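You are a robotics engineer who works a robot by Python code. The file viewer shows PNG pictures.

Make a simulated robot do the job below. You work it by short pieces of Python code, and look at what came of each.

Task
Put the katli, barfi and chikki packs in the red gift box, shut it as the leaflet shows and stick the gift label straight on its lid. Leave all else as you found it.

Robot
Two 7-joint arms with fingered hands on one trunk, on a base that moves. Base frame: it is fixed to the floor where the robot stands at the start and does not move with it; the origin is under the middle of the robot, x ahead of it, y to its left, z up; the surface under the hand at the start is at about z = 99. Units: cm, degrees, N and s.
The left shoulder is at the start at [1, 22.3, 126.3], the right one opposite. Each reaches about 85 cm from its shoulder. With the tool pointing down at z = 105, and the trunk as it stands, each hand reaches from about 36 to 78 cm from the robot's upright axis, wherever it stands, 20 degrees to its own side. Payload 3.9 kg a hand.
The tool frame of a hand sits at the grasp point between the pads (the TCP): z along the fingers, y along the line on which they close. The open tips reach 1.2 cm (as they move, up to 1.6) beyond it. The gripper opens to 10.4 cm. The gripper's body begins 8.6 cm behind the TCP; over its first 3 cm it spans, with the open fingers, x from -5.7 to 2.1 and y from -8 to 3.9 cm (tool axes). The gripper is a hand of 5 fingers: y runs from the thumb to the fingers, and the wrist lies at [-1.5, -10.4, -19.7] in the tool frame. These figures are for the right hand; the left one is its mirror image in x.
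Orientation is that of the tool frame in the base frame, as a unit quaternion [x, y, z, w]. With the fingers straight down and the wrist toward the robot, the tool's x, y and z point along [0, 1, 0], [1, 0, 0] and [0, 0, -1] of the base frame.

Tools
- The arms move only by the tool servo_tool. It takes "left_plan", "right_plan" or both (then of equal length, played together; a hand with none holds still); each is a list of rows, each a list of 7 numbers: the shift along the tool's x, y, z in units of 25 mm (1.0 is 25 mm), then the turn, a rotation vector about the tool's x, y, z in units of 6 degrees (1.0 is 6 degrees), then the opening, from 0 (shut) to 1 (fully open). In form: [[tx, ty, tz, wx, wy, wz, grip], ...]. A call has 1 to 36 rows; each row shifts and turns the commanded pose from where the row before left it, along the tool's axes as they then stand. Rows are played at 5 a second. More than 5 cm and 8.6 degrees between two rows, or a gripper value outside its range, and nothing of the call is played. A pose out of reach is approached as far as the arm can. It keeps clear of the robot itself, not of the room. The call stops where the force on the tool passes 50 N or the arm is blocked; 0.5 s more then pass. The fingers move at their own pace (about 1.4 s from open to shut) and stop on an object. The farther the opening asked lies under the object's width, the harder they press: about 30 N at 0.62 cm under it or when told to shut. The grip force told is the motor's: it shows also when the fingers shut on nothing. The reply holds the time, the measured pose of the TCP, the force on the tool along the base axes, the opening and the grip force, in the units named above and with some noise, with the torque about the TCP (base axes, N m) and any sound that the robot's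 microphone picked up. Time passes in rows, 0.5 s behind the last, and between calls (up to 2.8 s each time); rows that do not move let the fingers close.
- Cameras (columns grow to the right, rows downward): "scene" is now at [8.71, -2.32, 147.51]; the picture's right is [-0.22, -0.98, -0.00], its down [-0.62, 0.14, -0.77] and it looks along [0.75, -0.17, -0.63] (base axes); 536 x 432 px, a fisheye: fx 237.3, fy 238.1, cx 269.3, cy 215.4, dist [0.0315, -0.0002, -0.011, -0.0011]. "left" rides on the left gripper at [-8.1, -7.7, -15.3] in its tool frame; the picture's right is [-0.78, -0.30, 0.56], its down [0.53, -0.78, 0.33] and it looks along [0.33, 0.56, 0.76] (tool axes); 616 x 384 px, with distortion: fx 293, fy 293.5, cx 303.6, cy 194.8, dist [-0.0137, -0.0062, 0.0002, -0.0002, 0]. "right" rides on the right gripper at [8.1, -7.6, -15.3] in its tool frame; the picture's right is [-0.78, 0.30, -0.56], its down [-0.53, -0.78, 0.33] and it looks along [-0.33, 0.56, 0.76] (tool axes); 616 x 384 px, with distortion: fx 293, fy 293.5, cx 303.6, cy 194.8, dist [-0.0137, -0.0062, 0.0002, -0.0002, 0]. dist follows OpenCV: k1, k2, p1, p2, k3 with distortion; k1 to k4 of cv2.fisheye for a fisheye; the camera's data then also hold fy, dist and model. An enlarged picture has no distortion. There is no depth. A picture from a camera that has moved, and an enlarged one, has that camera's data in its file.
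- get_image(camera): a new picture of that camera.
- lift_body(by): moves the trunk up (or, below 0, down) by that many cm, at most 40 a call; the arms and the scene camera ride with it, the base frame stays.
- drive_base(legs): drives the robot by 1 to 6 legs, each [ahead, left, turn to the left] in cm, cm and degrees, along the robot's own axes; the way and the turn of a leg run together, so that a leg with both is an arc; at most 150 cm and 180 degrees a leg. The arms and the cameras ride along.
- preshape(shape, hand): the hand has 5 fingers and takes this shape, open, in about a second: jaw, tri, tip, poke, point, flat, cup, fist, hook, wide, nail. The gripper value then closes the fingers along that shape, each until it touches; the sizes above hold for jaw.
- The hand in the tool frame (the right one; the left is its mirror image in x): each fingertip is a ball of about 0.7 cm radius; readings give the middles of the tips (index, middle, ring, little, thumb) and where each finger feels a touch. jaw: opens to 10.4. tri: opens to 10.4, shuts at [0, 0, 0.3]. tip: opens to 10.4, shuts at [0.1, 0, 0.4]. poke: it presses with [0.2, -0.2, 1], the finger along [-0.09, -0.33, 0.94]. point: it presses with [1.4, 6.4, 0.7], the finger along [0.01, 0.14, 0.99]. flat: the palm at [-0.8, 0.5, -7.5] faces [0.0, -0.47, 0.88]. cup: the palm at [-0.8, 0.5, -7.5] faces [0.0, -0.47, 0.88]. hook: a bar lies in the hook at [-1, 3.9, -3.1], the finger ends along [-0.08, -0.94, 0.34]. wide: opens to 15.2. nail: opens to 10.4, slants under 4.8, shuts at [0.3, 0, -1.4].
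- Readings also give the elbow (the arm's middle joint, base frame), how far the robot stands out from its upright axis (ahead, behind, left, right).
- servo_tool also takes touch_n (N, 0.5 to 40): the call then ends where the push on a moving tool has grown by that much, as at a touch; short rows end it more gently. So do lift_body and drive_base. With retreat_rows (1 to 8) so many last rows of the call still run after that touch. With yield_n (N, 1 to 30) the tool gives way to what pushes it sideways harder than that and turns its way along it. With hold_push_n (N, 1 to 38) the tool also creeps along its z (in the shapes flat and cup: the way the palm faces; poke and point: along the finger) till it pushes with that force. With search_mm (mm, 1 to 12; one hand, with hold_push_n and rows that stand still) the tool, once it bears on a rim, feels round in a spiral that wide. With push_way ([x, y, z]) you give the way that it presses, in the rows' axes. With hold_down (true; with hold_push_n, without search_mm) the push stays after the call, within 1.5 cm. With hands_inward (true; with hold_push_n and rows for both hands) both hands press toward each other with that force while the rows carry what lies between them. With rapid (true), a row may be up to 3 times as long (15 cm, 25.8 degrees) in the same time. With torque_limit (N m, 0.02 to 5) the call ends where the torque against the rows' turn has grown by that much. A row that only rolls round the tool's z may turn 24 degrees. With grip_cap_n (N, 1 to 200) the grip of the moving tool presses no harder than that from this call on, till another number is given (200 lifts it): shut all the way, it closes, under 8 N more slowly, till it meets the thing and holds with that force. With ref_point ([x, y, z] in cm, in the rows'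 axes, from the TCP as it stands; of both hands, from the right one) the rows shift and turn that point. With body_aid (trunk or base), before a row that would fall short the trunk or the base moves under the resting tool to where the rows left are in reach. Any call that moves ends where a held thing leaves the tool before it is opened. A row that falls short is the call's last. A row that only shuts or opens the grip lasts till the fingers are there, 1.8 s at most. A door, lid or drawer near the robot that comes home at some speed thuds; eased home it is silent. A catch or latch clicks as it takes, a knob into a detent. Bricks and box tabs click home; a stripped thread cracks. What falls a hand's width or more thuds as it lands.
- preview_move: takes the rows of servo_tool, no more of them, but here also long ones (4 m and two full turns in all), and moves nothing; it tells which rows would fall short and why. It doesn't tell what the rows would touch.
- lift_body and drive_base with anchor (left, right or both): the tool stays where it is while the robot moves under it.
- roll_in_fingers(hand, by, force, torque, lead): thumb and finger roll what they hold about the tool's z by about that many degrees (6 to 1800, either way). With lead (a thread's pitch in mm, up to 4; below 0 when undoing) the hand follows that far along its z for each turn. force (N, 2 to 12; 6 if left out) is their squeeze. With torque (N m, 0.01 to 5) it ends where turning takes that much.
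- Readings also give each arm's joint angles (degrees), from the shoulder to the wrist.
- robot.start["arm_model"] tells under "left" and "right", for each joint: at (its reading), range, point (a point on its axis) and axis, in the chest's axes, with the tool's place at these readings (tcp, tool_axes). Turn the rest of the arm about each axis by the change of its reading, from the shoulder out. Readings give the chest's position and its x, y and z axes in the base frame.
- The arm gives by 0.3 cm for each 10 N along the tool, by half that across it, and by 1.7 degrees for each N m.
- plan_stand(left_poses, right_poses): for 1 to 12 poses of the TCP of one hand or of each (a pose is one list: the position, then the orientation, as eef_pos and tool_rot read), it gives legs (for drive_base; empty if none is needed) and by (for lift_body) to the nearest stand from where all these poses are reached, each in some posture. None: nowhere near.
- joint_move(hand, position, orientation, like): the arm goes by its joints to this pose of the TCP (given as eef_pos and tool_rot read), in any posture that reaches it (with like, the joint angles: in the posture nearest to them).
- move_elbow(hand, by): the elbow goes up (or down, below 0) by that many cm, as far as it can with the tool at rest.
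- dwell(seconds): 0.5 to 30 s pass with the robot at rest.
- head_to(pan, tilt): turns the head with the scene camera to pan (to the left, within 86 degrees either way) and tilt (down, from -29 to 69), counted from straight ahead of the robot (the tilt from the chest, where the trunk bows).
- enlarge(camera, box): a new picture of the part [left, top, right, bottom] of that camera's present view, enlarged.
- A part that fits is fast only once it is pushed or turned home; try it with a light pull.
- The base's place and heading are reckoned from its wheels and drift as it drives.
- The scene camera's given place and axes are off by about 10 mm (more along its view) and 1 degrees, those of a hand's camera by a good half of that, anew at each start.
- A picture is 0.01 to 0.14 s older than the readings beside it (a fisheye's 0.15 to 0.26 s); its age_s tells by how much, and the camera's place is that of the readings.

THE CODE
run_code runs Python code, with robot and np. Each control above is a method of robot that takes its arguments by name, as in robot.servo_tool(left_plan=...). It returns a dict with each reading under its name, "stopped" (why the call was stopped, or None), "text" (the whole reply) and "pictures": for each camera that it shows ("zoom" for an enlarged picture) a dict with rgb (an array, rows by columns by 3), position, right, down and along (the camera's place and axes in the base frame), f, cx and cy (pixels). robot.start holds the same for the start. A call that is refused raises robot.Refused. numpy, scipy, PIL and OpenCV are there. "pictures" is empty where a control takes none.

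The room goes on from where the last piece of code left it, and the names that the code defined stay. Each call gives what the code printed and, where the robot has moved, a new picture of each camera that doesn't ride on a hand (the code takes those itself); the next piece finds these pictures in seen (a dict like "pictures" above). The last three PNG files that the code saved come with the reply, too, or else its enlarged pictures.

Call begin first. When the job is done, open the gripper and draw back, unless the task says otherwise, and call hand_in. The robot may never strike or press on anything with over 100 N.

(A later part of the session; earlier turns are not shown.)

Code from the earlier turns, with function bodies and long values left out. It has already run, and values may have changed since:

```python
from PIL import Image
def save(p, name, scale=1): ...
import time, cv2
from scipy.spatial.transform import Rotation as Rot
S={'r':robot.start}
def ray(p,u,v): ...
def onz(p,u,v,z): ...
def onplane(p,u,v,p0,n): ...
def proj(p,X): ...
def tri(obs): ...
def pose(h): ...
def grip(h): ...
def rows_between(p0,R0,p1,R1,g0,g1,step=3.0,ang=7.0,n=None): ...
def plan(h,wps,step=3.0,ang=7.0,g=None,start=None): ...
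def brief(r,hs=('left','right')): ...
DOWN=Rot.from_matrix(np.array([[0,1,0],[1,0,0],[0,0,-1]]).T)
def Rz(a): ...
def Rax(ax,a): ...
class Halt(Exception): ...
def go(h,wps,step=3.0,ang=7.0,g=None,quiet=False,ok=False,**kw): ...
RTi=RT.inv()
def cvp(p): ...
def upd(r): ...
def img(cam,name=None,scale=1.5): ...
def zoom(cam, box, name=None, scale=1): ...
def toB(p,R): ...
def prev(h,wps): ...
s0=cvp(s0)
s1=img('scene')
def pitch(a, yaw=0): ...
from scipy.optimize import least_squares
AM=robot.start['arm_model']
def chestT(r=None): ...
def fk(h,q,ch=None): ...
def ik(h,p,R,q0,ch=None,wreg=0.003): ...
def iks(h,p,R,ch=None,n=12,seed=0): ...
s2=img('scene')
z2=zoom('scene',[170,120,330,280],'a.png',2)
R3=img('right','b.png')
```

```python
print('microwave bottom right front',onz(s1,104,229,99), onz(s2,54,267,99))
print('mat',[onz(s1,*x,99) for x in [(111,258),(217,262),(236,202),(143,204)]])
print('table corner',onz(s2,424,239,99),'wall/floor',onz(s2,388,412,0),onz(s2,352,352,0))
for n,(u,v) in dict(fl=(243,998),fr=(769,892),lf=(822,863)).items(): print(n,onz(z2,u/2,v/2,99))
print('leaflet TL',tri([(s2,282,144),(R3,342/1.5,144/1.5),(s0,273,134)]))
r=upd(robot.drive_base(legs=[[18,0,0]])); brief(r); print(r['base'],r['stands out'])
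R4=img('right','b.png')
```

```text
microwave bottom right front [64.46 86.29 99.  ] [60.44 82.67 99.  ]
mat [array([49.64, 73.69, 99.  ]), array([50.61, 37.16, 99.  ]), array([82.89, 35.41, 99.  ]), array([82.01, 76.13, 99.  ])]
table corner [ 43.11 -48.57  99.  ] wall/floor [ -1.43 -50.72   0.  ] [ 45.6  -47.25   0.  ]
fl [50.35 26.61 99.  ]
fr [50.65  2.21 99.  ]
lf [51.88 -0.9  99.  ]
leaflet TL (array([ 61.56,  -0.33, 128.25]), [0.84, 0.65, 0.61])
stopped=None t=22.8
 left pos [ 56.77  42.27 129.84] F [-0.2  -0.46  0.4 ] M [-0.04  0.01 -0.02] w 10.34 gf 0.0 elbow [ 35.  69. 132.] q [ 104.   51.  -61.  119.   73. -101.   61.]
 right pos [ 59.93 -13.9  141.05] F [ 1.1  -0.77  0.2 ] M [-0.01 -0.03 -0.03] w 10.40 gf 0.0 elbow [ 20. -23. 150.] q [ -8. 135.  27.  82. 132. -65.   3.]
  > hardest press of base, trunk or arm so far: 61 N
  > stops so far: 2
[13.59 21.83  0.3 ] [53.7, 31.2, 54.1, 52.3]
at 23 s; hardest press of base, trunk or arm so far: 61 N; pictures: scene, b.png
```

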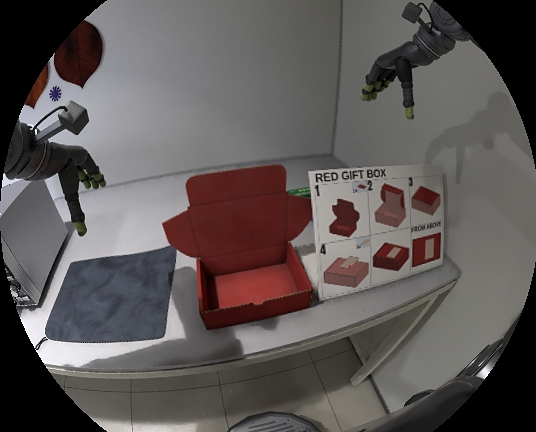

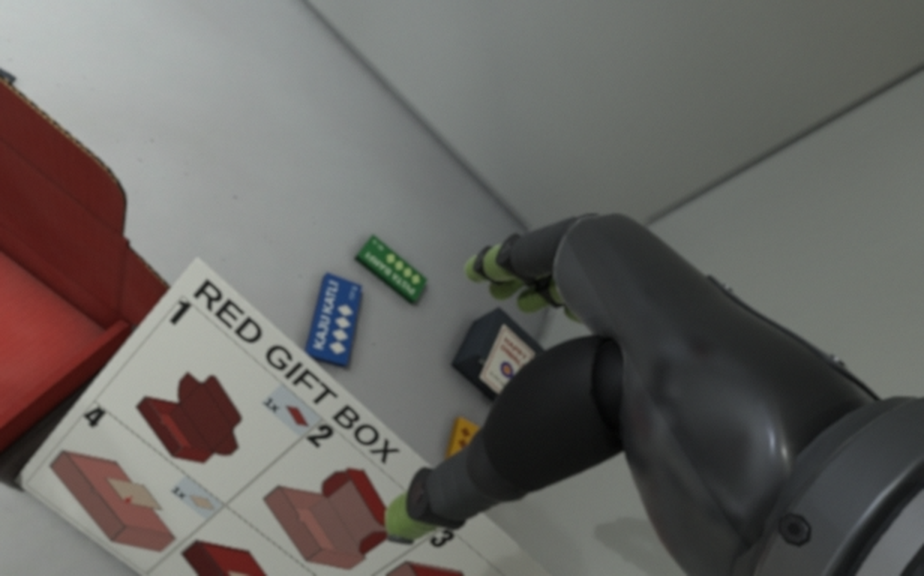

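```python
zoom('right',[180,130,330,280],'a.png',1.5)
prev('right',[([64,-20,141],pitch(5,-15))])
```

```text
every row is in reach
at 23 s; hardest press of base, trunk or arm so far: 61 N; pictures: scene, a.png
```

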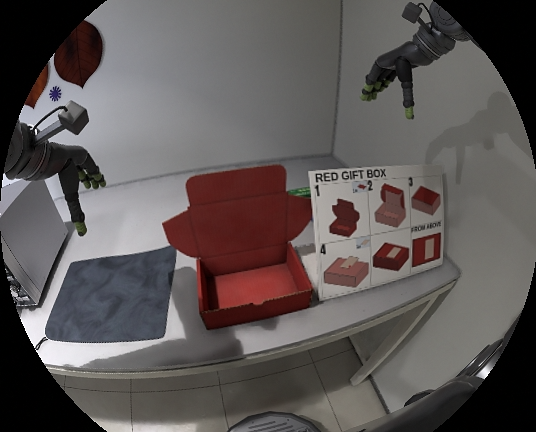

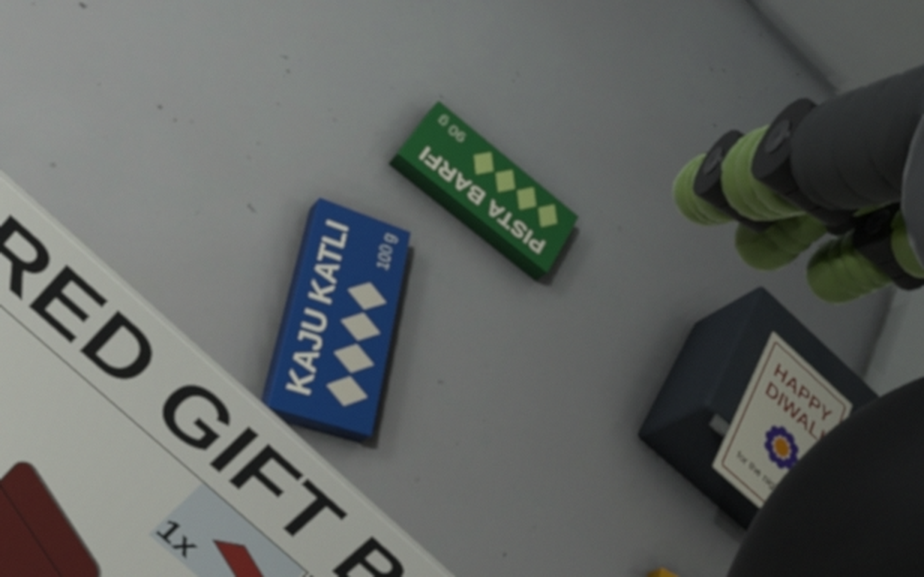

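```python
go('right',[([64,-20,141],pitch(5,-15))])
R5=img('right','b.png')
```

```text
stopped=None t=24.1
 right pos [ 63.82 -20.13 141.15] F [ 0.3   0.48 -0.5 ] M [-0.04  0.   -0.01] w 10.40 gf 0.1 elbow [ 23. -22. 149.] q [-16. 137.  31.  72. 115. -70.  26.]
  > right joints allow a turn about the tool's z of: [70.0, -70.0]
  > hardest press of base, trunk or arm so far: 61 N
  > stops so far: 2
at 24 s; hardest press of base, trunk or arm so far: 61 N; pictures: scene, b.png
```

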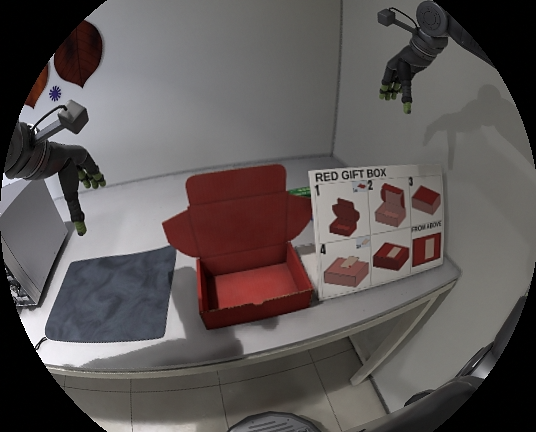

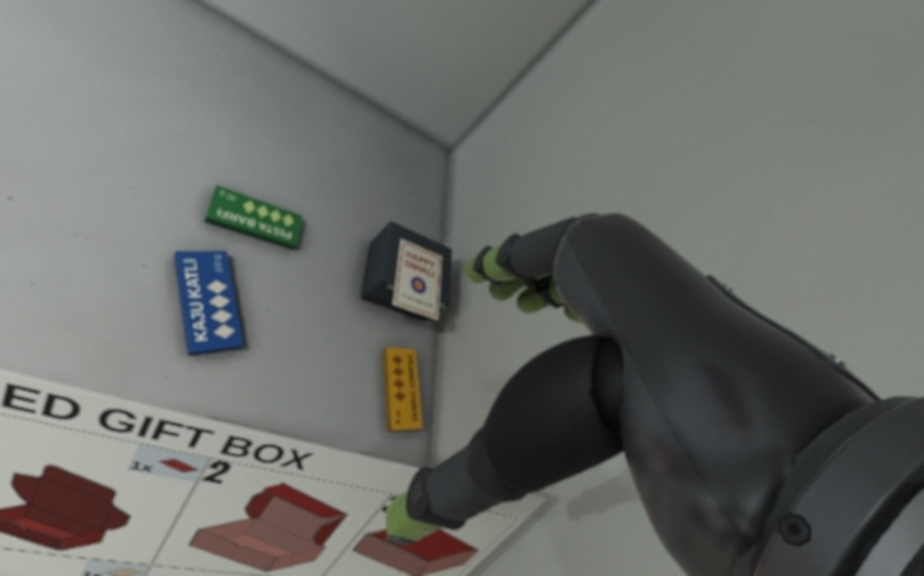

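```python
Z5a=zoom('right',[225,135,315,225],'a.png',1.5)
Z5b=zoom('right',[225,215,315,305],'b.png',1.5)
Z5c=zoom('right',[95,110,235,250],'c.png',1.5)
prev('right',[([76,-14,138],pitch(10,-20))])
```

```text
every row is in reach
at 24 s; hardest press of base, trunk or arm so far: 61 N; pictures: scene, a.png, b.png, c.png
```

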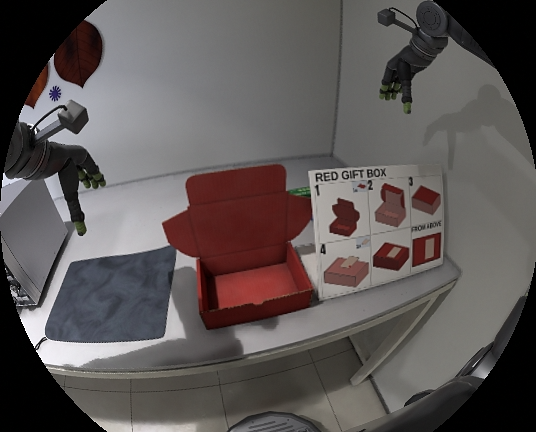

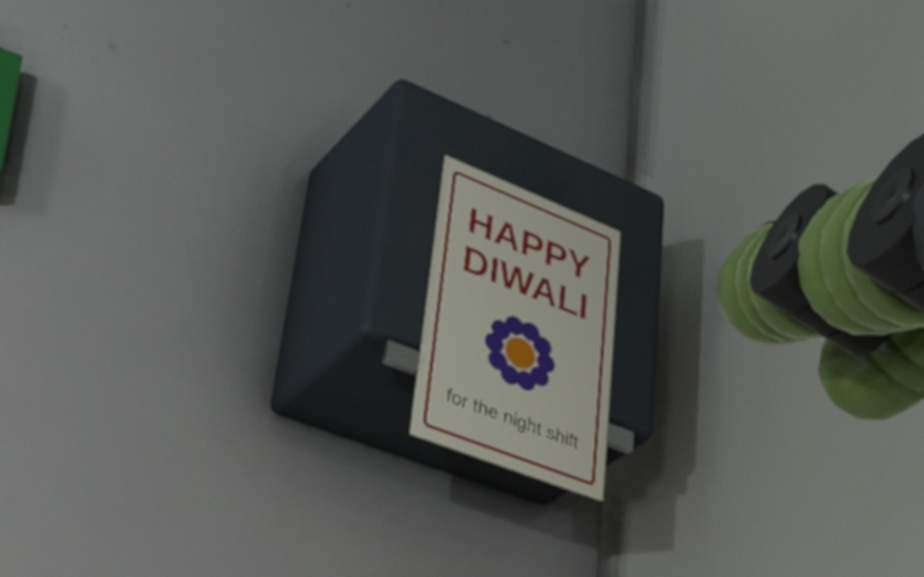

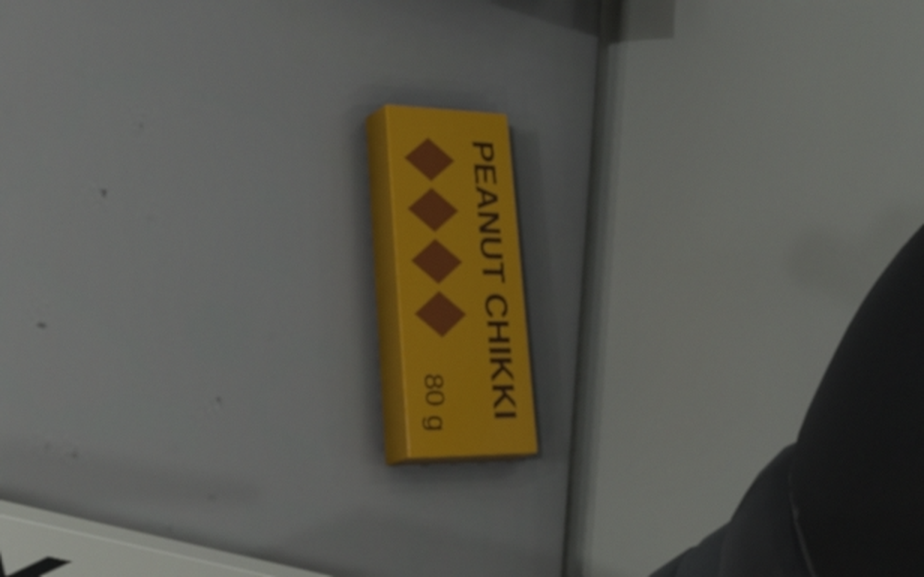

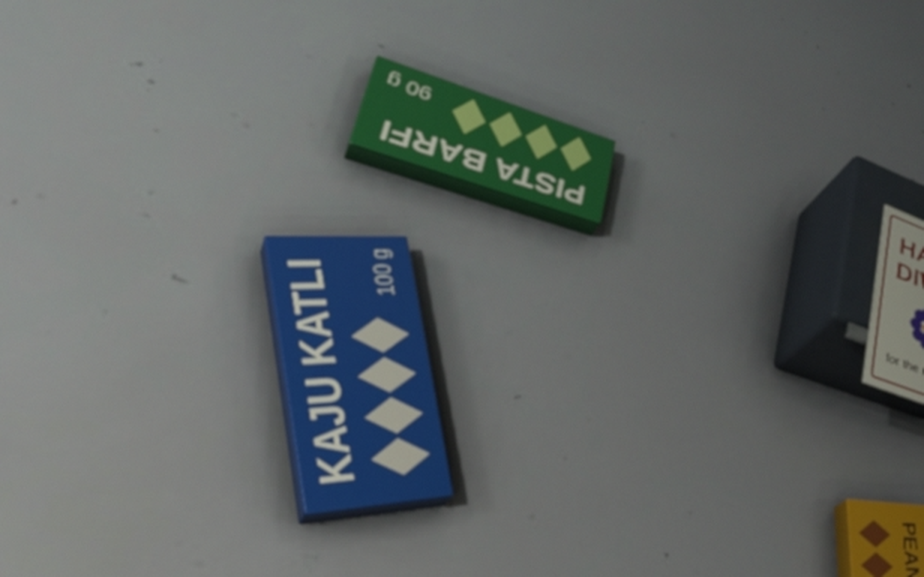

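```python
go('right',[([76,-14,138],pitch(10,-20))])
R6=img('right','a.png')
def zat(cam,P,X,half,name=None,scale=1.5):
    u,v=proj(P,X)[0]; H,W=P['rgb'].shape[:2]
    u=np.clip(u,half,W-half); v=np.clip(v,half,H-half)
    return zoom(cam,[u-half,v-half,u+half,v+half],name,scale)
lab=onz(Z5a,515/1.5,330/1.5,108); chi=onz(Z5b,460/1.5,280/1.5,101); print(lab,chi)
Z6a=zat('right',R6,lab,55,'b.png')
Z6b=zat('right',R6,chi,55,'c.png')
```

```text
stopped=None t=25.9
 right pos [ 75.96 -13.9  138.02] F [0.92 0.01 1.1 ] M [ 0.01 -0.01 -0.02] w 10.40 gf 0.0 elbow [ 34. -17. 147.] q [-41. 146.  51.  58.  99. -66.  38.]
  > right joints allow a turn about the tool's z of: [20.0, -50.0]
  > hardest press of base, trunk or arm so far: 61 N
  > stops so far: 2
[ 90.79 -35.92 108.  ] [ 77.11 -39.26 101.  ]
at 26 s; hardest press of base, trunk or arm so far: 61 N; pictures: scene, a.png, b.png, c.png
```

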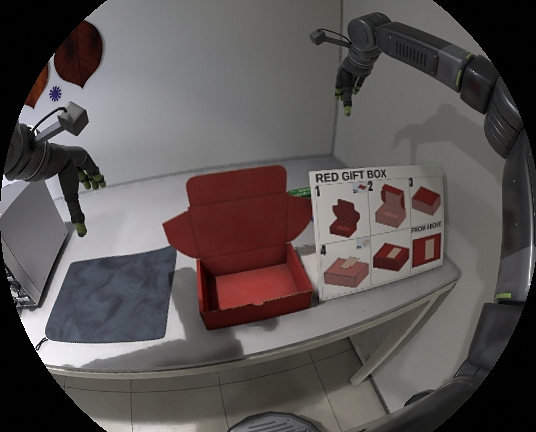

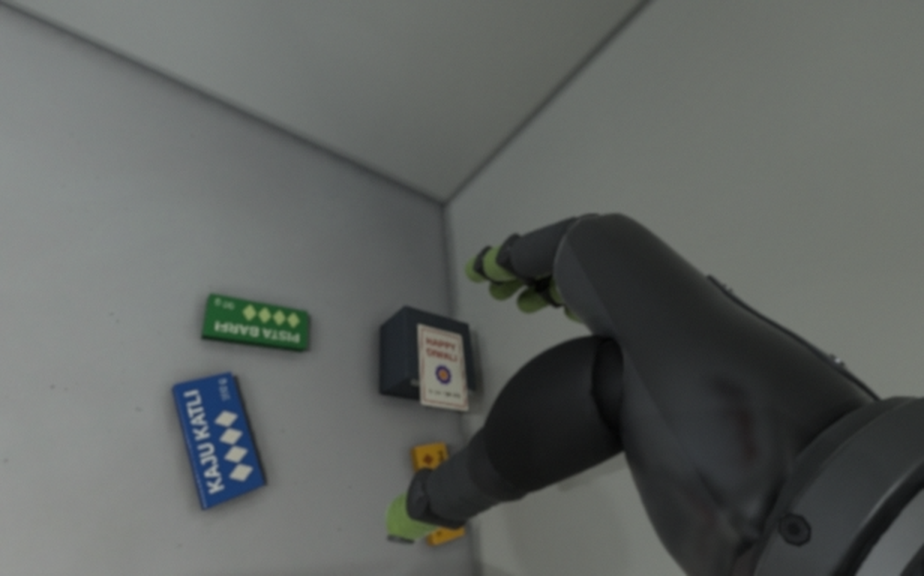

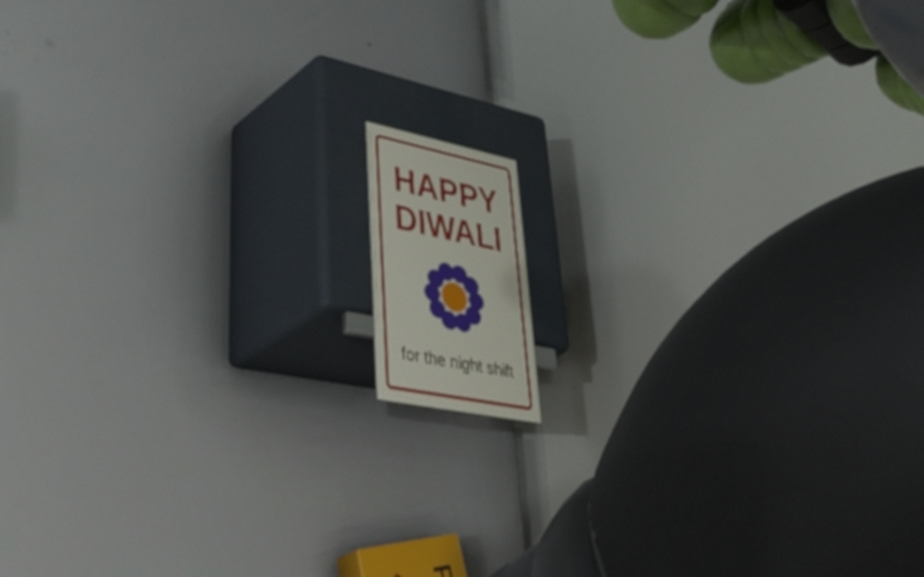

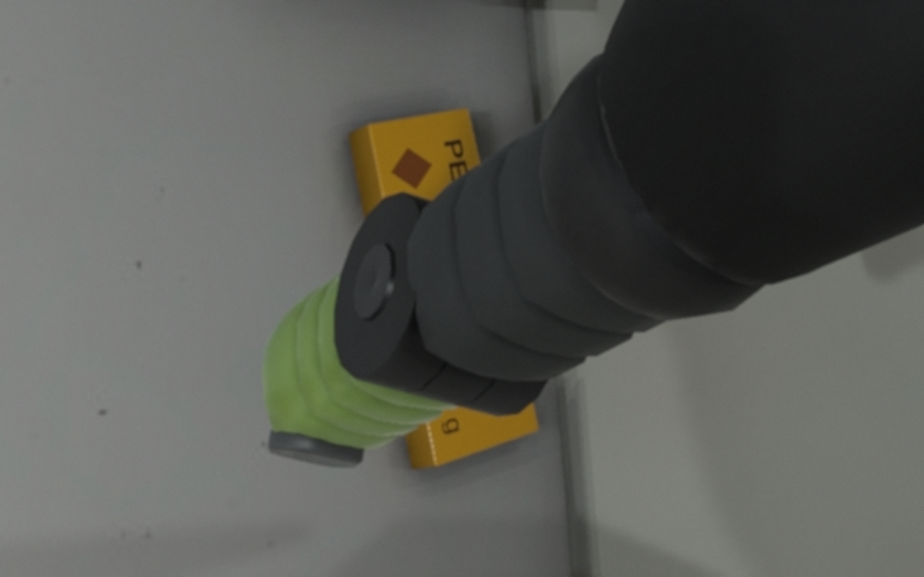

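```python
Z6c=zoom('right',[95,180,245,350],'a.png',1.5)
def T2(*o,s=1.5): 
    X,e=tri([(p,u/s,v/s) for p,u,v in o]); return X,e
print('label')
for a,b in [((445,155),(366,122)),((621,231),(517,160)),((603,501),(541,423)),((409,434),(377,400))]:
    print(T2((Z5a,*a),(Z6a,*b)))
print('disp')
for a,b in [((402,81),(321,57)),((662,198),(543,121)),((368,331),(327,308)),((273,408),(231,363)),((311,177),(233,130)),((388,341),(345,312)),((634,430),(556,349))]:
    print(T2((Z5a,*a),(Z6a,*b)))
print('chikki')
for a,b in [((386,105),(367,126)),((507,115),(468,110)),((537,452),(538,429)),((408,459),(436,463))]:
    print(T2((Z5b,*a),(Z6b,*b)))
print('specks',T2((Z5b,104,192),(Z6b,139,265)),T2((Z5b,42,325),(Z6b,102,412)))
print('table right edge',onz(Z5b,567,560,99),onz(Z5b,600,30,99),onz(R6,445/1.5,204/1.5,99))
```

```text
label
(array([ 98.46, -33.59, 105.65]), [0.09, 0.09])
(array([ 98.5 , -41.31, 105.64]), [0.07, 0.07])
(array([ 87.02, -41.35, 105.45]), [0.08, 0.08])
(array([ 86.92, -33.55, 105.61]), [0.07, 0.07])
disp
(array([101.08, -31.66, 105.42]), [0.07, 0.07])
(array([100.95, -43.17, 105.52]), [0.09, 0.09])
(array([ 90.24, -31.63, 105.48]), [0.11, 0.11])
(array([ 90.48, -31.53,  98.2 ]), [0.09, 0.09])
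(array([101.32, -31.73,  97.73]), [0.03, 0.03])
(array([ 90.25, -32.48, 105.34]), [0.09, 0.09])
(array([ 90.12, -42.34, 105.7 ]), [0.09, 0.09])
chikki
(array([ 83.18, -36.42,  99.38]), [0.12, 0.12])
(array([ 84.08, -41.23,  99.55]), [0.09, 0.09])
(array([ 72.42, -43.76,  99.19]), [0.08, 0.08])
(array([ 71.47, -39.02,  99.01]), [0.01, 0.01])
specks (array([ 78.14, -27.6 ,  98.06]), [0.08, 0.08]) (array([ 73.63, -26.58,  97.87]), [0.08, 0.08])
table right edge [ 61.46 -57.84  99.  ] [ 93.21 -61.21  99.  ] [133.05 -45.94  99.  ]
at 26 s; hardest press of base, trunk or arm so far: 61 N; pictures: a.png
```

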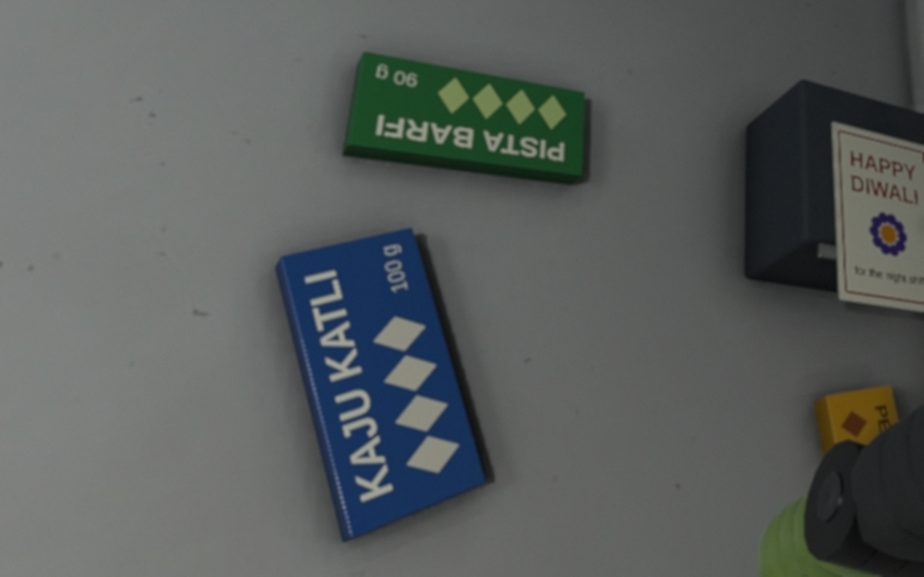

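```python
def simq(h,wps,q0=None,ch=None,start=None,step=4):
    p,R=start or pose(h); q=np.array(S['r'][h+'_joint angles'] if q0 is None else q0,float); out=[]
    for w in wps:
        p1=np.array(w[0],float); R1=w[1]; rv=(R.inv()*R1).as_rotvec()
        n=max(1,int(np.ceil(max(np.linalg.norm(p1-p)/step,np.degrees(np.linalg.norm(rv))/10))))
        for i in range(1,n+1):
            pp=p+(p1-p)*i/n; RR=R*Rot.from_rotvec(rv*i/n)
            q,e=ik(h,pp,RR,q,ch); out.append((q.copy(),e,pp,RR))
        p,R=p1,R1
    return out
CAL=[]
def snap(cam):
    p=img(cam); r=S['r']
    p['cam']=cam; p['base']=r['base'].copy(); CAL.append(p); return p
snap('right')
poses=[([66,-8,140],pitch(10,20)),([56,-6,140],pitch(0,50)),([50,-2,138],pitch(-5,20)),([46,-10,140],pitch(5,-15)),([44,-20,140],pitch(20,20))]
prev('right',poses)
for q,e,pp,RR in simq('right',poses,step=8): print(np.round(q),round(e,2),pp,fk('right',q)[2][3])
```

```text
every row is in reach
[-38. 141.  54.  65. 101. -65.  31.] 0.0 [ 73.47 -12.42 138.52] [ 32.03 -19.38 146.36]
[-36. 136.  57.  71. 105. -65.  23.] 0.0 [ 70.98 -10.95 139.01] [ 30.4  -21.38 145.68]
[-36. 133.  61.  74. 109. -66.  14.] 0.0 [ 68.49  -9.47 139.5 ] [ 29.23 -22.92 144.83]
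[-36. 130.  64.  77. 114. -68.   5.] 0.0 [ 66.  -8. 140.] [ 28.45 -24.04 143.99]
[-35. 128.  66.  77. 119. -73.  -2.] 0.0 [ 63.5  -7.5 140. ] [ 28.01 -24.58 143.6 ]
[-35. 127.  68.  78. 123. -77.  -8.] 0.0 [ 61.  -7. 140.] [ 27.7  -24.94 143.32]
[-35. 127.  70.  78. 127. -82. -14.] 0.0 [ 58.5  -6.5 140. ] [ 27.48 -25.18 143.14]
[-35. 126.  72.  79. 130. -87. -18.] 0.0 [ 56.  -6. 140.] [ 27.34 -25.31 143.05]
[-32. 125.  70.  86. 127. -85.  -7.] 0.0 [ 54.5  -5.  139.5] [ 26.04 -25.8  143.24]
[-28. 124.  68.  92. 124. -84.   4.] 0.0 [ 53.  -4. 139.] [ 24.96 -26.01 143.63]
[-25. 125.  67.  97. 121. -84.  15.] 0.0 [ 51.5  -3.  138.5] [ 24.05 -25.95 144.21]
[-22. 126.  65. 101. 119. -85.  26.] 0.0 [ 50.  -2. 138.] [ 23.3  -25.65 145.01]
[-18. 123.  64. 105. 115. -88.  34.] 0.0 [ 49.   -4.  138.5] [ 21.54 -26.6  144.42]
[-14. 121.  62. 108. 111. -91.  42.] 0.0 [ 48.  -6. 139.] [ 20.04 -27.34 143.82]
[-10. 119.  61. 110. 107. -94.  49.] 0.0 [ 47.   -8.  139.5] [ 18.77 -27.92 143.26]
[ -7. 118.  60. 112. 103. -98.  56.] 0.0 [ 46. -10. 140.] [ 17.73 -28.34 142.77]
[ -5. 109.  62. 113. 101. -96.  44.] 0.0 [ 45.5 -12.5 140. ] [ 16.81 -30.48 138.59]
[ -4. 101.  63. 112. 102. -95.  32.] 0.0 [ 45. -15. 140.] [ 16.22 -31.86 134.53]
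[ -2.  95.  64. 109. 104. -94.  19.] 0.0 [ 44.5 -17.5 140. ] [ 15.87 -32.58 131.01]
[ -2.  90.  65. 104. 108. -93.   5.] 0.0 [ 44. -20. 140.] [ 15.7  -32.86 128.33]
at 26 s; hardest press of base, trunk or arm so far: 61 N; pictures: scene
```

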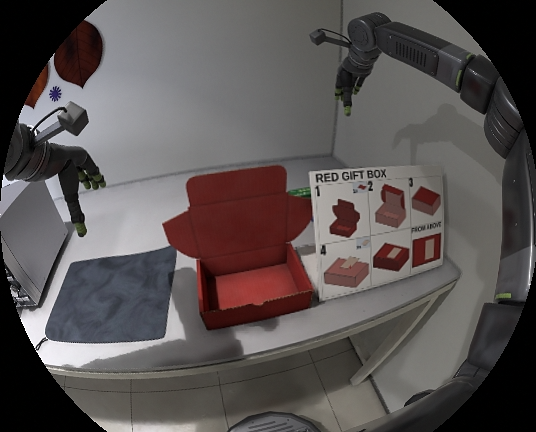

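```python
for w in poses:
    go('right',[w]); upd(robot.dwell(seconds=0.5)); snap('right')
Image.fromarray(np.vstack([np.hstack([CAL[i+j]['rgb'] for j in range(3)]) for i in (0,3)])).save('a.png')
```

```text
stopped=None t=27.7
 right pos [ 65.89  -8.06 140.  ] F [ 0.55 -0.18  0.8 ] M [0.06 0.02 0.03] w 10.40 gf 0.0 elbow [ 29. -24. 144.] q [-35. 130.  64.  77. 114. -68.   6.]
  > right joints allow a turn about the tool's z of: [80.0, -60.0]
  > hardest press of base, trunk or arm so far: 61 N
  > stops so far: 2
stopped=None t=29.6
 right pos [ 56.11  -6.04 140.  ] F [0.08 0.53 0.5 ] M [0.02 0.01 0.02] w 10.40 gf 0.1 elbow [ 28. -25. 144.] q [-34. 126.  71.  79. 131. -86. -18.]
  > right joints allow a turn about the tool's z of: [110.0, -50.0]
  > hardest press of base, trunk or arm so far: 61 N
  > stops so far: 2
stopped=None t=31.7
 right pos [ 49.92  -1.79 137.92] F [ 0.4  -0.83  0.1 ] M [0.01 0.   0.03] w 10.40 gf 0.0 elbow [ 23. -26. 145.] q [-21. 126.  64. 102. 119. -85.  26.]
  > right joints allow a turn about the tool's z of: [80.0, -100.0]
  > hardest press of base, trunk or arm so far: 61 N
  > stops so far: 2
stopped=None t=34.5
 right pos [ 45.99 -10.12 140.2 ] F [-0.25  0.66  0.3 ] M [0.01 0.01 0.01] w 10.40 gf 0.1 elbow [ 18. -28. 143.] q [ -6. 118.  59. 111. 104. -98.  56.]
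  > right joints allow a turn about the tool's z of: [70.0, -130.0]
  > hardest press of base, trunk or arm so far: 61 N
  > stops so far: 2
stopped=None t=36.9
 right pos [ 43.93 -20.09 139.89] F [ 0.52  0.84 -0.4 ] M [ 0.02 -0.01 -0.03] w 10.40 gf 0.1 elbow [ 16. -33. 128.] q [  1.  90.  62. 105. 108. -93.   6.]
  > right joints allow a turn about the tool's z of: [160.0, -90.0]
  > hardest press of base, trunk or arm so far: 61 N
  > stops so far: 2
at 37 s; hardest press of base, trunk or arm so far: 61 N; pictures: scene, a.png
```

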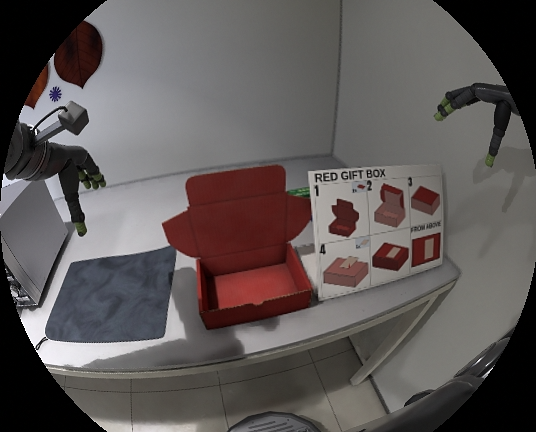

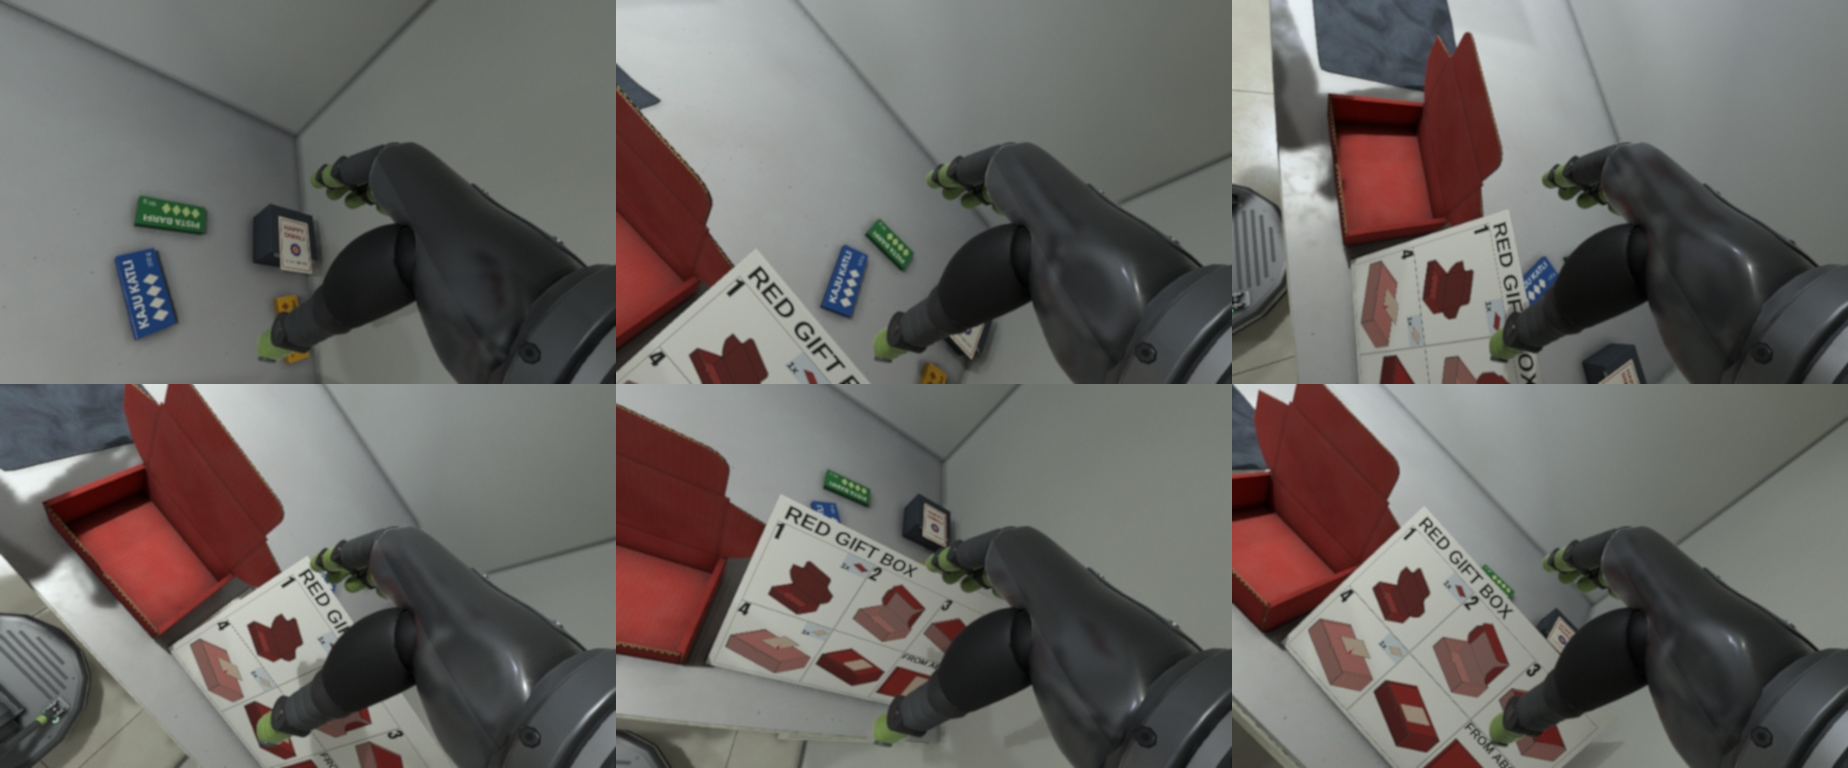

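```python
def snapz(cam,box):
    p=zoom(cam,box); p['cam']=cam; p['base']=S['r']['base'].copy(); CAL.append(p); return p
snapz('scene',[300,155,450,305]); snapz('scene',[230,160,400,330])
for pan,tilt in [(-40,25),(10,45)]:
    upd(robot.head_to(pan=pan,tilt=tilt)); upd(robot.dwell(seconds=0.5)); s=img('scene'); u,v=proj(s,[56,-18,113])[0]; snapz('scene',[u-75,v-75,u+75,v+75])
upd(robot.head_to(pan=-10,tilt=40))
posesL=[([50,28,134],pitch(15,-50)),([46,14,128],pitch(25,-35)),([52,12,138],pitch(0,-70)),([62,10,142],pitch(10,-45)),([48,16,136],pitch(0,-25))]
prev('left',posesL)
for q,e,pp,RR in simq('left',posesL,step=12): print(np.round(q),round(e,2),pp,fk('left',q)[2][3])
```

```text
Traceback (most recent call last):
  File "code19", line 6, in <module>
    upd(robot.head_to(pan=pan,tilt=tilt)); upd(robot.dwell(seconds=0.5)); s=img('scene'); u,v=proj(s,[56,-18,113])[0]; snapz('scene',[u-75,v-75,u+75,v+75])
                                                                                                                       ~~~~~^^^^^^^^^^^^^^^^^^^^^^^^^^^^^^^
  File "code19", line 3, in snapz
    p=zoom(cam,box); p['cam']=cam; p['base']=S['r']['base'].copy(); CAL.append(p); return p
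  File "code7", line 23, in zoom
    p=cvp(robot.enlarge(camera=cam,box=[int(round(x)) for x in box])['pictures']['zoom'])
          ~~~~~~~~~~~~~^^^^^^^^^^^^^^^^^^^^^^^^^^^^^^^^^^^^^^^^^^^^^
Refused: 546 is not a number from 0 to 536
at 41 s; hardest press of base, trunk or arm so far: 61 N; pictures: scene, 088_zoom.png, 089_zoom.png, 093_zoom.png
```

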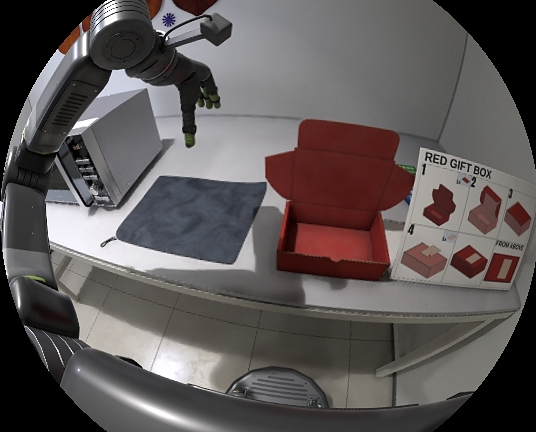

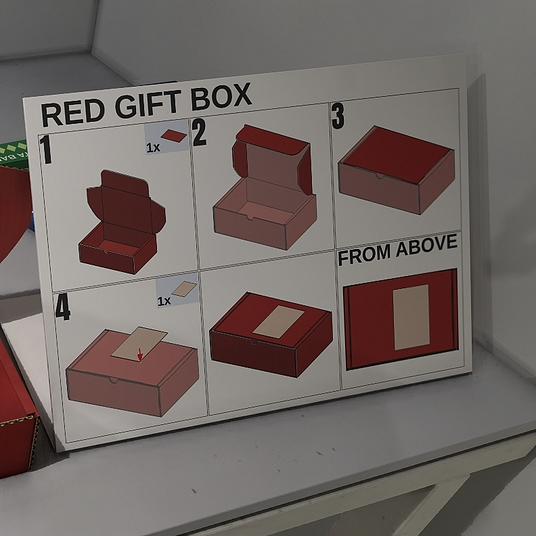

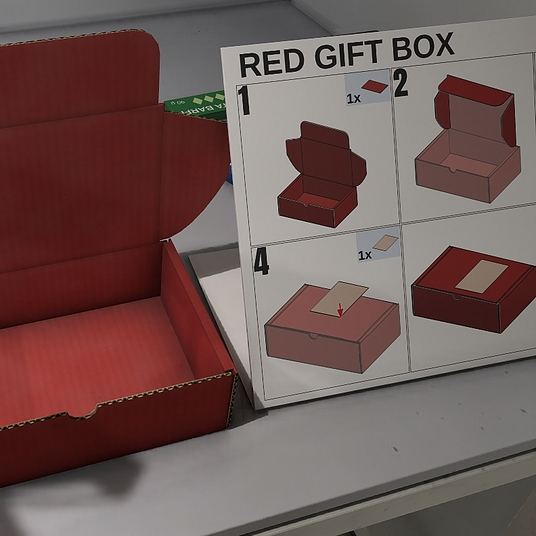

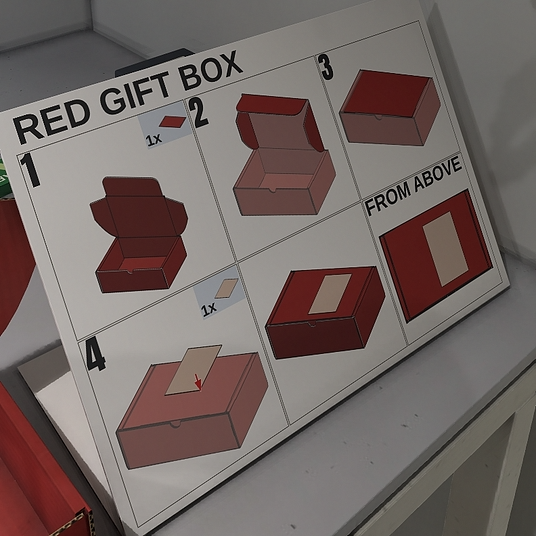

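```python
snapz('scene',[380,140,530,300])
upd(robot.head_to(pan=-10,tilt=40))
posesL=[([50,28,134],pitch(15,-50)),([46,14,128],pitch(25,-35)),([52,12,138],pitch(0,-70)),([62,10,142],pitch(10,-45)),([48,16,136],pitch(0,-25))]
prev('left',posesL)
for q,e,pp,RR in simq('left',posesL,step=12): print(np.round(q),round(e,2),pp,fk('left',q)[2][3])
```

```text
every row is in reach
[103.  50. -59. 120.  76. -97.  57.] 0.0 [ 55.35  39.75 130.61] [ 35.59  68.51 132.38]
[103.  49. -57. 120.  79. -93.  52.] 0.0 [ 54.28  37.4  131.29] [ 36.01  68.15 132.35]
[102.  48. -55. 120.  83. -90.  48.] 0.0 [ 53.21  35.05 131.97] [ 36.61  67.6  132.29]
[101.  46. -53. 120.  86. -87.  43.] 0.0 [ 52.14  32.7  132.64] [ 37.39  66.86 132.2 ]
[101.  44. -52. 119.  89. -84.  37.] 0.0 [ 51.07  30.35 133.32] [ 38.34  65.87 132.1 ]
[100.  41. -50. 117.  92. -82.  31.] 0.0 [ 50.  28. 134.] [ 39.43  64.62 131.98]
[100.  31. -56. 127.  74. -83.  55.] 0.0 [ 48.  21. 131.] [ 42.49  59.85 132.68]
[102.  16. -65. 130.  56. -92.  76.] 0.0 [ 46.  14. 128.] [ 45.39  51.68 133.83]
[102.  16. -61. 122.  65. -87.  63.] 0.0 [ 47.2  13.6 130. ] [ 45.25  52.11 133.95]
[103.  15. -58. 113.  74. -85.  49.] 0.0 [ 48.4  13.2 132. ] [ 45.32  51.44 134.33]
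[104.  12. -56. 102.  82. -86.  35.] 0.0 [ 49.6  12.8 134. ] [ 45.45  49.87 135.04]
[105.   8. -54.  90.  89. -89.  22.] 0.0 [ 50.8  12.4 136. ] [ 45.44  47.58 136.18]
[108.   3. -53.  76.  94. -94.  10.] 0.0 [ 52.  12. 138.] [ 45.06  44.66 137.82]
[110.   3. -54.  71.  90. -91.  13.] 0.0 [ 55.33  11.33 139.33] [ 44.7   44.3  138.74]
[112.   1. -56.  66.  85. -88.  16.] 0.0 [ 58.67  10.67 140.67] [ 44.29  43.55 139.69]
[114.  -1. -58.  61.  80. -85.  20.] 0.0 [ 62.  10. 142.] [ 43.78  42.37 140.66]
[114.   4. -59.  76.  80. -91.  36.] 0.0 [ 57.33  12.   140.  ] [ 43.94  45.14 140.43]
[114.   7. -60.  88.  82. -98.  50.] 0.0 [ 52.67  14.   138.  ] [ 43.72  46.94 140.66]
[ 115.    9.  -60.   98.   86. -104.   64.] 0.0 [ 48.  16. 136.] [ 43.34  48.03 141.18]
at 42 s; hardest press of base, trunk or arm so far: 61 N; pictures: scene, 098_zoom.png
```

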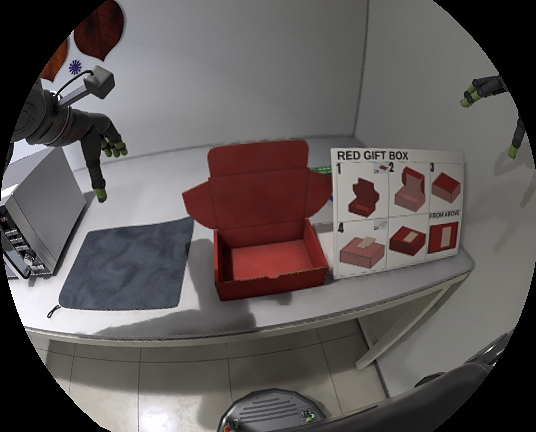

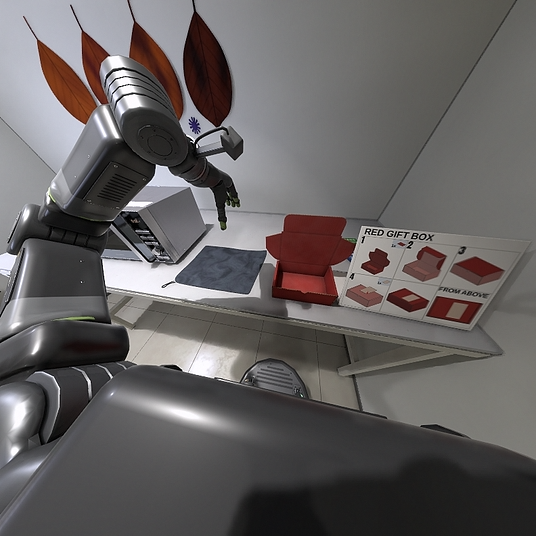

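```python
CAL.pop()
n0=len(CAL)
for w in posesL:
    go('left',[w],quiet=True); upd(robot.dwell(seconds=0.5)); snap('left')
L=[p['rgb'] for p in CAL[n0:]]+[np.zeros_like(CAL[-1]['rgb'])]
Image.fromarray(np.vstack([np.hstack(L[i:i+3]) for i in (0,3)])).save('a.png')
```

```text
at 55 s; hardest press of base, trunk or arm so far: 61 N; pictures: scene, a.png
```

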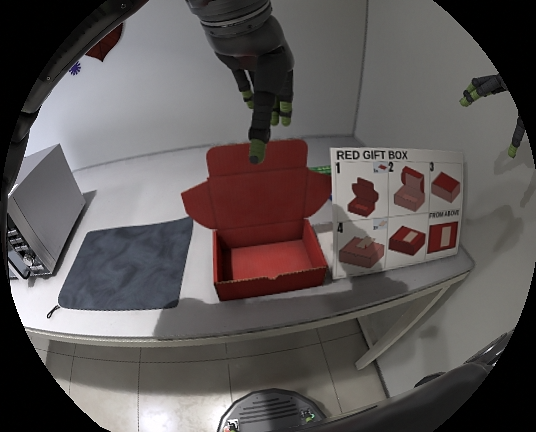

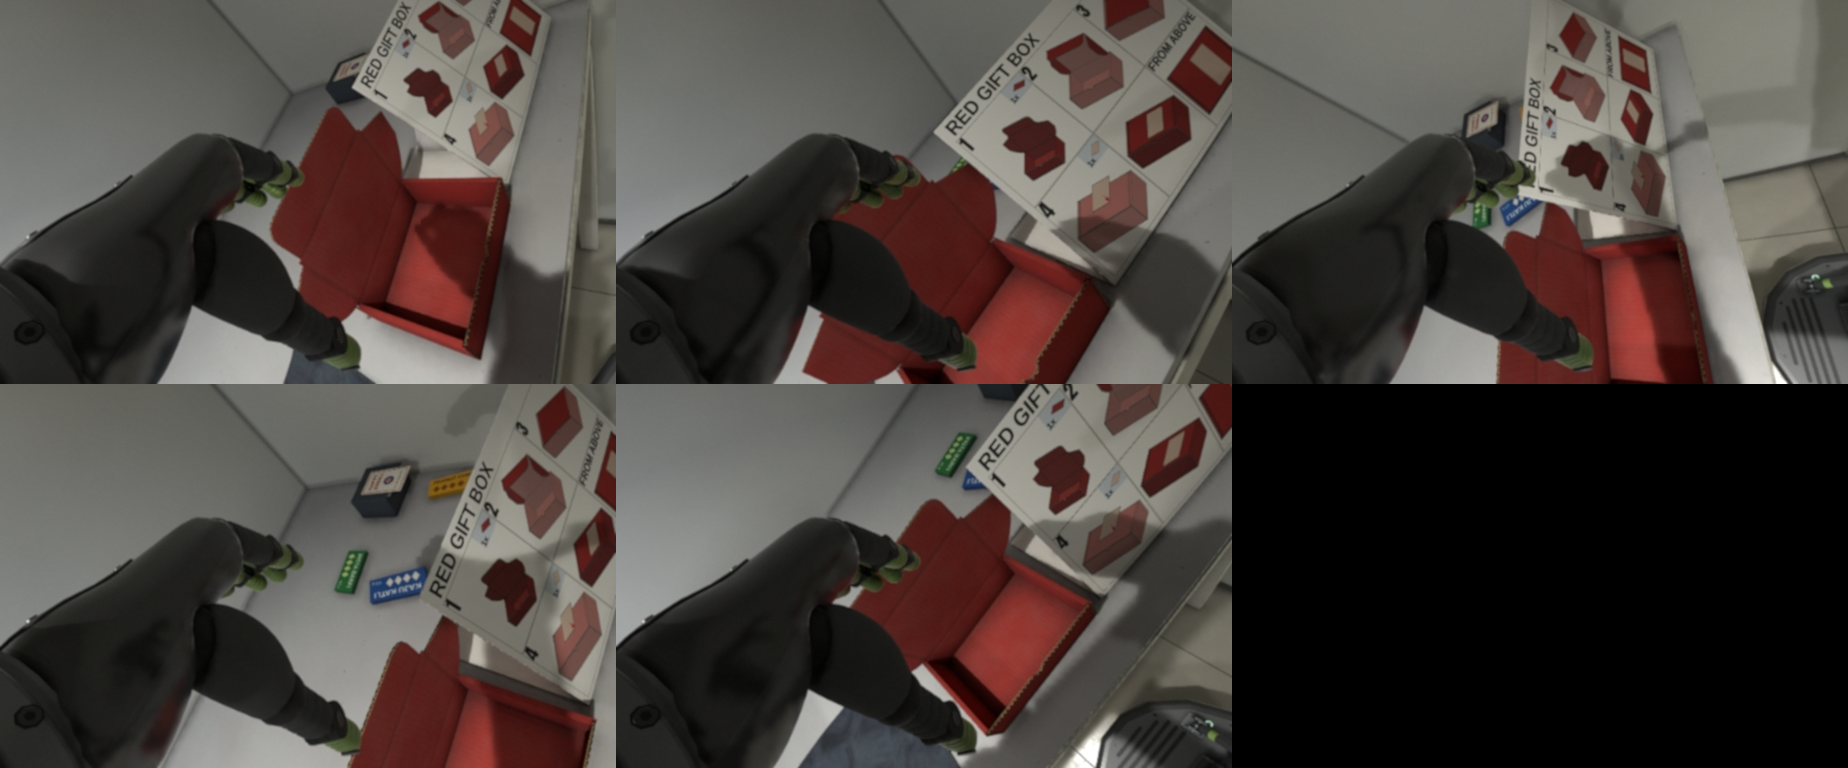

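```python
for p,c in [(R4,'right'),(R5,'right'),(Z5a,'right'),(Z5b,'right'),(Z5c,'right'),(Z6a,'right'),(Z6c,'right')]:
    p['cam']=c; CAL.append(p)
def normpts(p,uv):
    f=p['f']; fy=p.get('fy',f); K=np.array([[f,0,p['cx']],[0,fy,p['cy']],[0,0,1.]]); uv=np.array(uv,float).reshape(-1,1,2)
    if p.get('dist') is not None:
        xy=(cv2.fisheye.undistortPoints(uv,K,np.array(p['dist'],float)) if p.get('model')=='fisheye' else cv2.undistortPoints(uv,K,np.array(p['dist'],float)))[:,0]
    else: xy=(uv[:,0]-[p['cx'],p['cy']])/[f,fy]
    d=np.c_[xy,np.ones(len(xy))]; return d/np.linalg.norm(d,axis=1)[:,None]
def camM(p): return np.array([p['right'],p['down'],p['along']]).T
sift=cv2.SIFT_create(contrastThreshold=0.02)
FE=[]
for p in CAL:
    g=cv2.cvtColor(np.asarray(p['rgb']).astype(np.uint8),cv2.COLOR_RGB2GRAY); g=cv2.resize(g,None,fx=2,fy=2,interpolation=cv2.INTER_CUBIC)
    k,d=sift.detectAndCompute(g,None); uv=(np.array([x.pt for x in k])+0.5)/2-0.5
    FE.append((normpts(p,uv),d))
def pairres(o1,d1,o2,d2):
    n=np.cross(d1,d2); nn=np.linalg.norm(n,axis=1); b=o2-o1
    dist=(n@b)/nn; t1=(np.cross(np.tile(b,(len(n),1)),d2)*n).sum(1)/nn**2; t2=(np.cross(np.tile(b,(len(n),1)),d1)*n).sum(1)/nn**2
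    return dist,t1,t2
bf=cv2.BFMatcher(); PR=[]
for i in range(len(CAL)):
  for j in range(i+1,len(CAL)):
    if np.linalg.norm(CAL[i]['position']-CAL[j]['position'])<6: continue
    m=[a for a,b in bf.knnMatch(FE[i][1],FE[j][1],k=2) if a.distance<0.72*b.distance]
    if not m: continue
    a=FE[i][0][[x.queryIdx for x in m]]; b=FE[j][0][[x.trainIdx for x in m]]
    d1=a@camM(CAL[i]).T; d2=b@camM(CAL[j]).T
    dist,t1,t2=pairres(CAL[i]['position'],d1,CAL[j]['position'],d2); X=CAL[i]['position']+d1*t1[:,None]
    ok=(abs(dist)<2.5)&(t1>25)&(t2>25)&(X[:,2]>95)&(X[:,2]<131)&(X[:,0]>45)&(X[:,0]<105)&(X[:,1]>-48)&(X[:,1]<30)
    if ok.sum()>=5: PR.append((i,j,a[ok],b[ok]))
print(len(PR),sum(len(x[2]) for x in PR))
CI={'right':0,'left':1,'scene':2}
def camfix(p,x6,e6=None):
    M=camM(p); o=p['position']+M@x6[:3]; M=M@Rot.from_rotvec(np.radians(x6[3:])).as_matrix()
    if e6 is not None: o=o+e6[:3]; M=Rot.from_rotvec(np.radians(e6[3:])).as_matrix()@M
    return o,M
def resid(x,full=False):
    cs=[camfix(p,x[6*CI[p['cam']]:6*CI[p['cam']]+6],x[18+6*k:24+6*k]) for k,p in enumerate(CAL)]; out=[]
    for i,j,a,b in PR:
        dist,t1,t2=pairres(cs[i][0],a@cs[i][1].T,cs[j][0],b@cs[j][1].T); e=dist/np.sqrt(t1**2+t2**2)*293/0.5
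        out.append(e if full else np.sign(e)*np.sqrt(np.log1p(e**2))*min(1,np.sqrt(25/len(e))))
    if full: return np.concatenate(out)
    return np.r_[np.concatenate(out),x[:18]/np.tile([.7,.7,.7,.7,.7,.7],3),x[18:]/np.tile([.08,.08,.08,.08,.08,.08],len(CAL))]
x0=np.zeros(18+6*len(CAL)); print(np.median(abs(resid(x0,True)))*0.5)
t=time.time(); sol=least_squares(resid,x0,max_nfev=25); print(time.time()-t,np.median(abs(resid(sol.x,True)))*0.5)
print(sol.x[:18].reshape(3,6)); print(np.sqrt(np.diag(np.linalg.inv(sol.jac.T@sol.jac)))[:18].reshape(3,6)); print(sol.x[18:].reshape(-1,6).std(0))
```

```text
132 7031
1.9207635483844634
66.7294557094574 0.12860845442082125
[[-0.09 -0.21 -0.68 -0.15  0.22 -0.31]
 [-0.22 -0.03  0.21  0.03 -0.43 -0.23]
 [-0.64  1.55 -0.06 -0.4  -0.04  0.87]]
[[0.12 0.11 0.14 0.09 0.09 0.1 ]
 [0.14 0.12 0.15 0.1  0.09 0.11]
 [0.14 0.22 0.15 0.16 0.13 0.11]]
[0.03 0.04 0.04 0.03 0.02 0.02]
at 55 s; hardest press of base, trunk or arm so far: 61 N; pictures: none, as the robot has not moved
```

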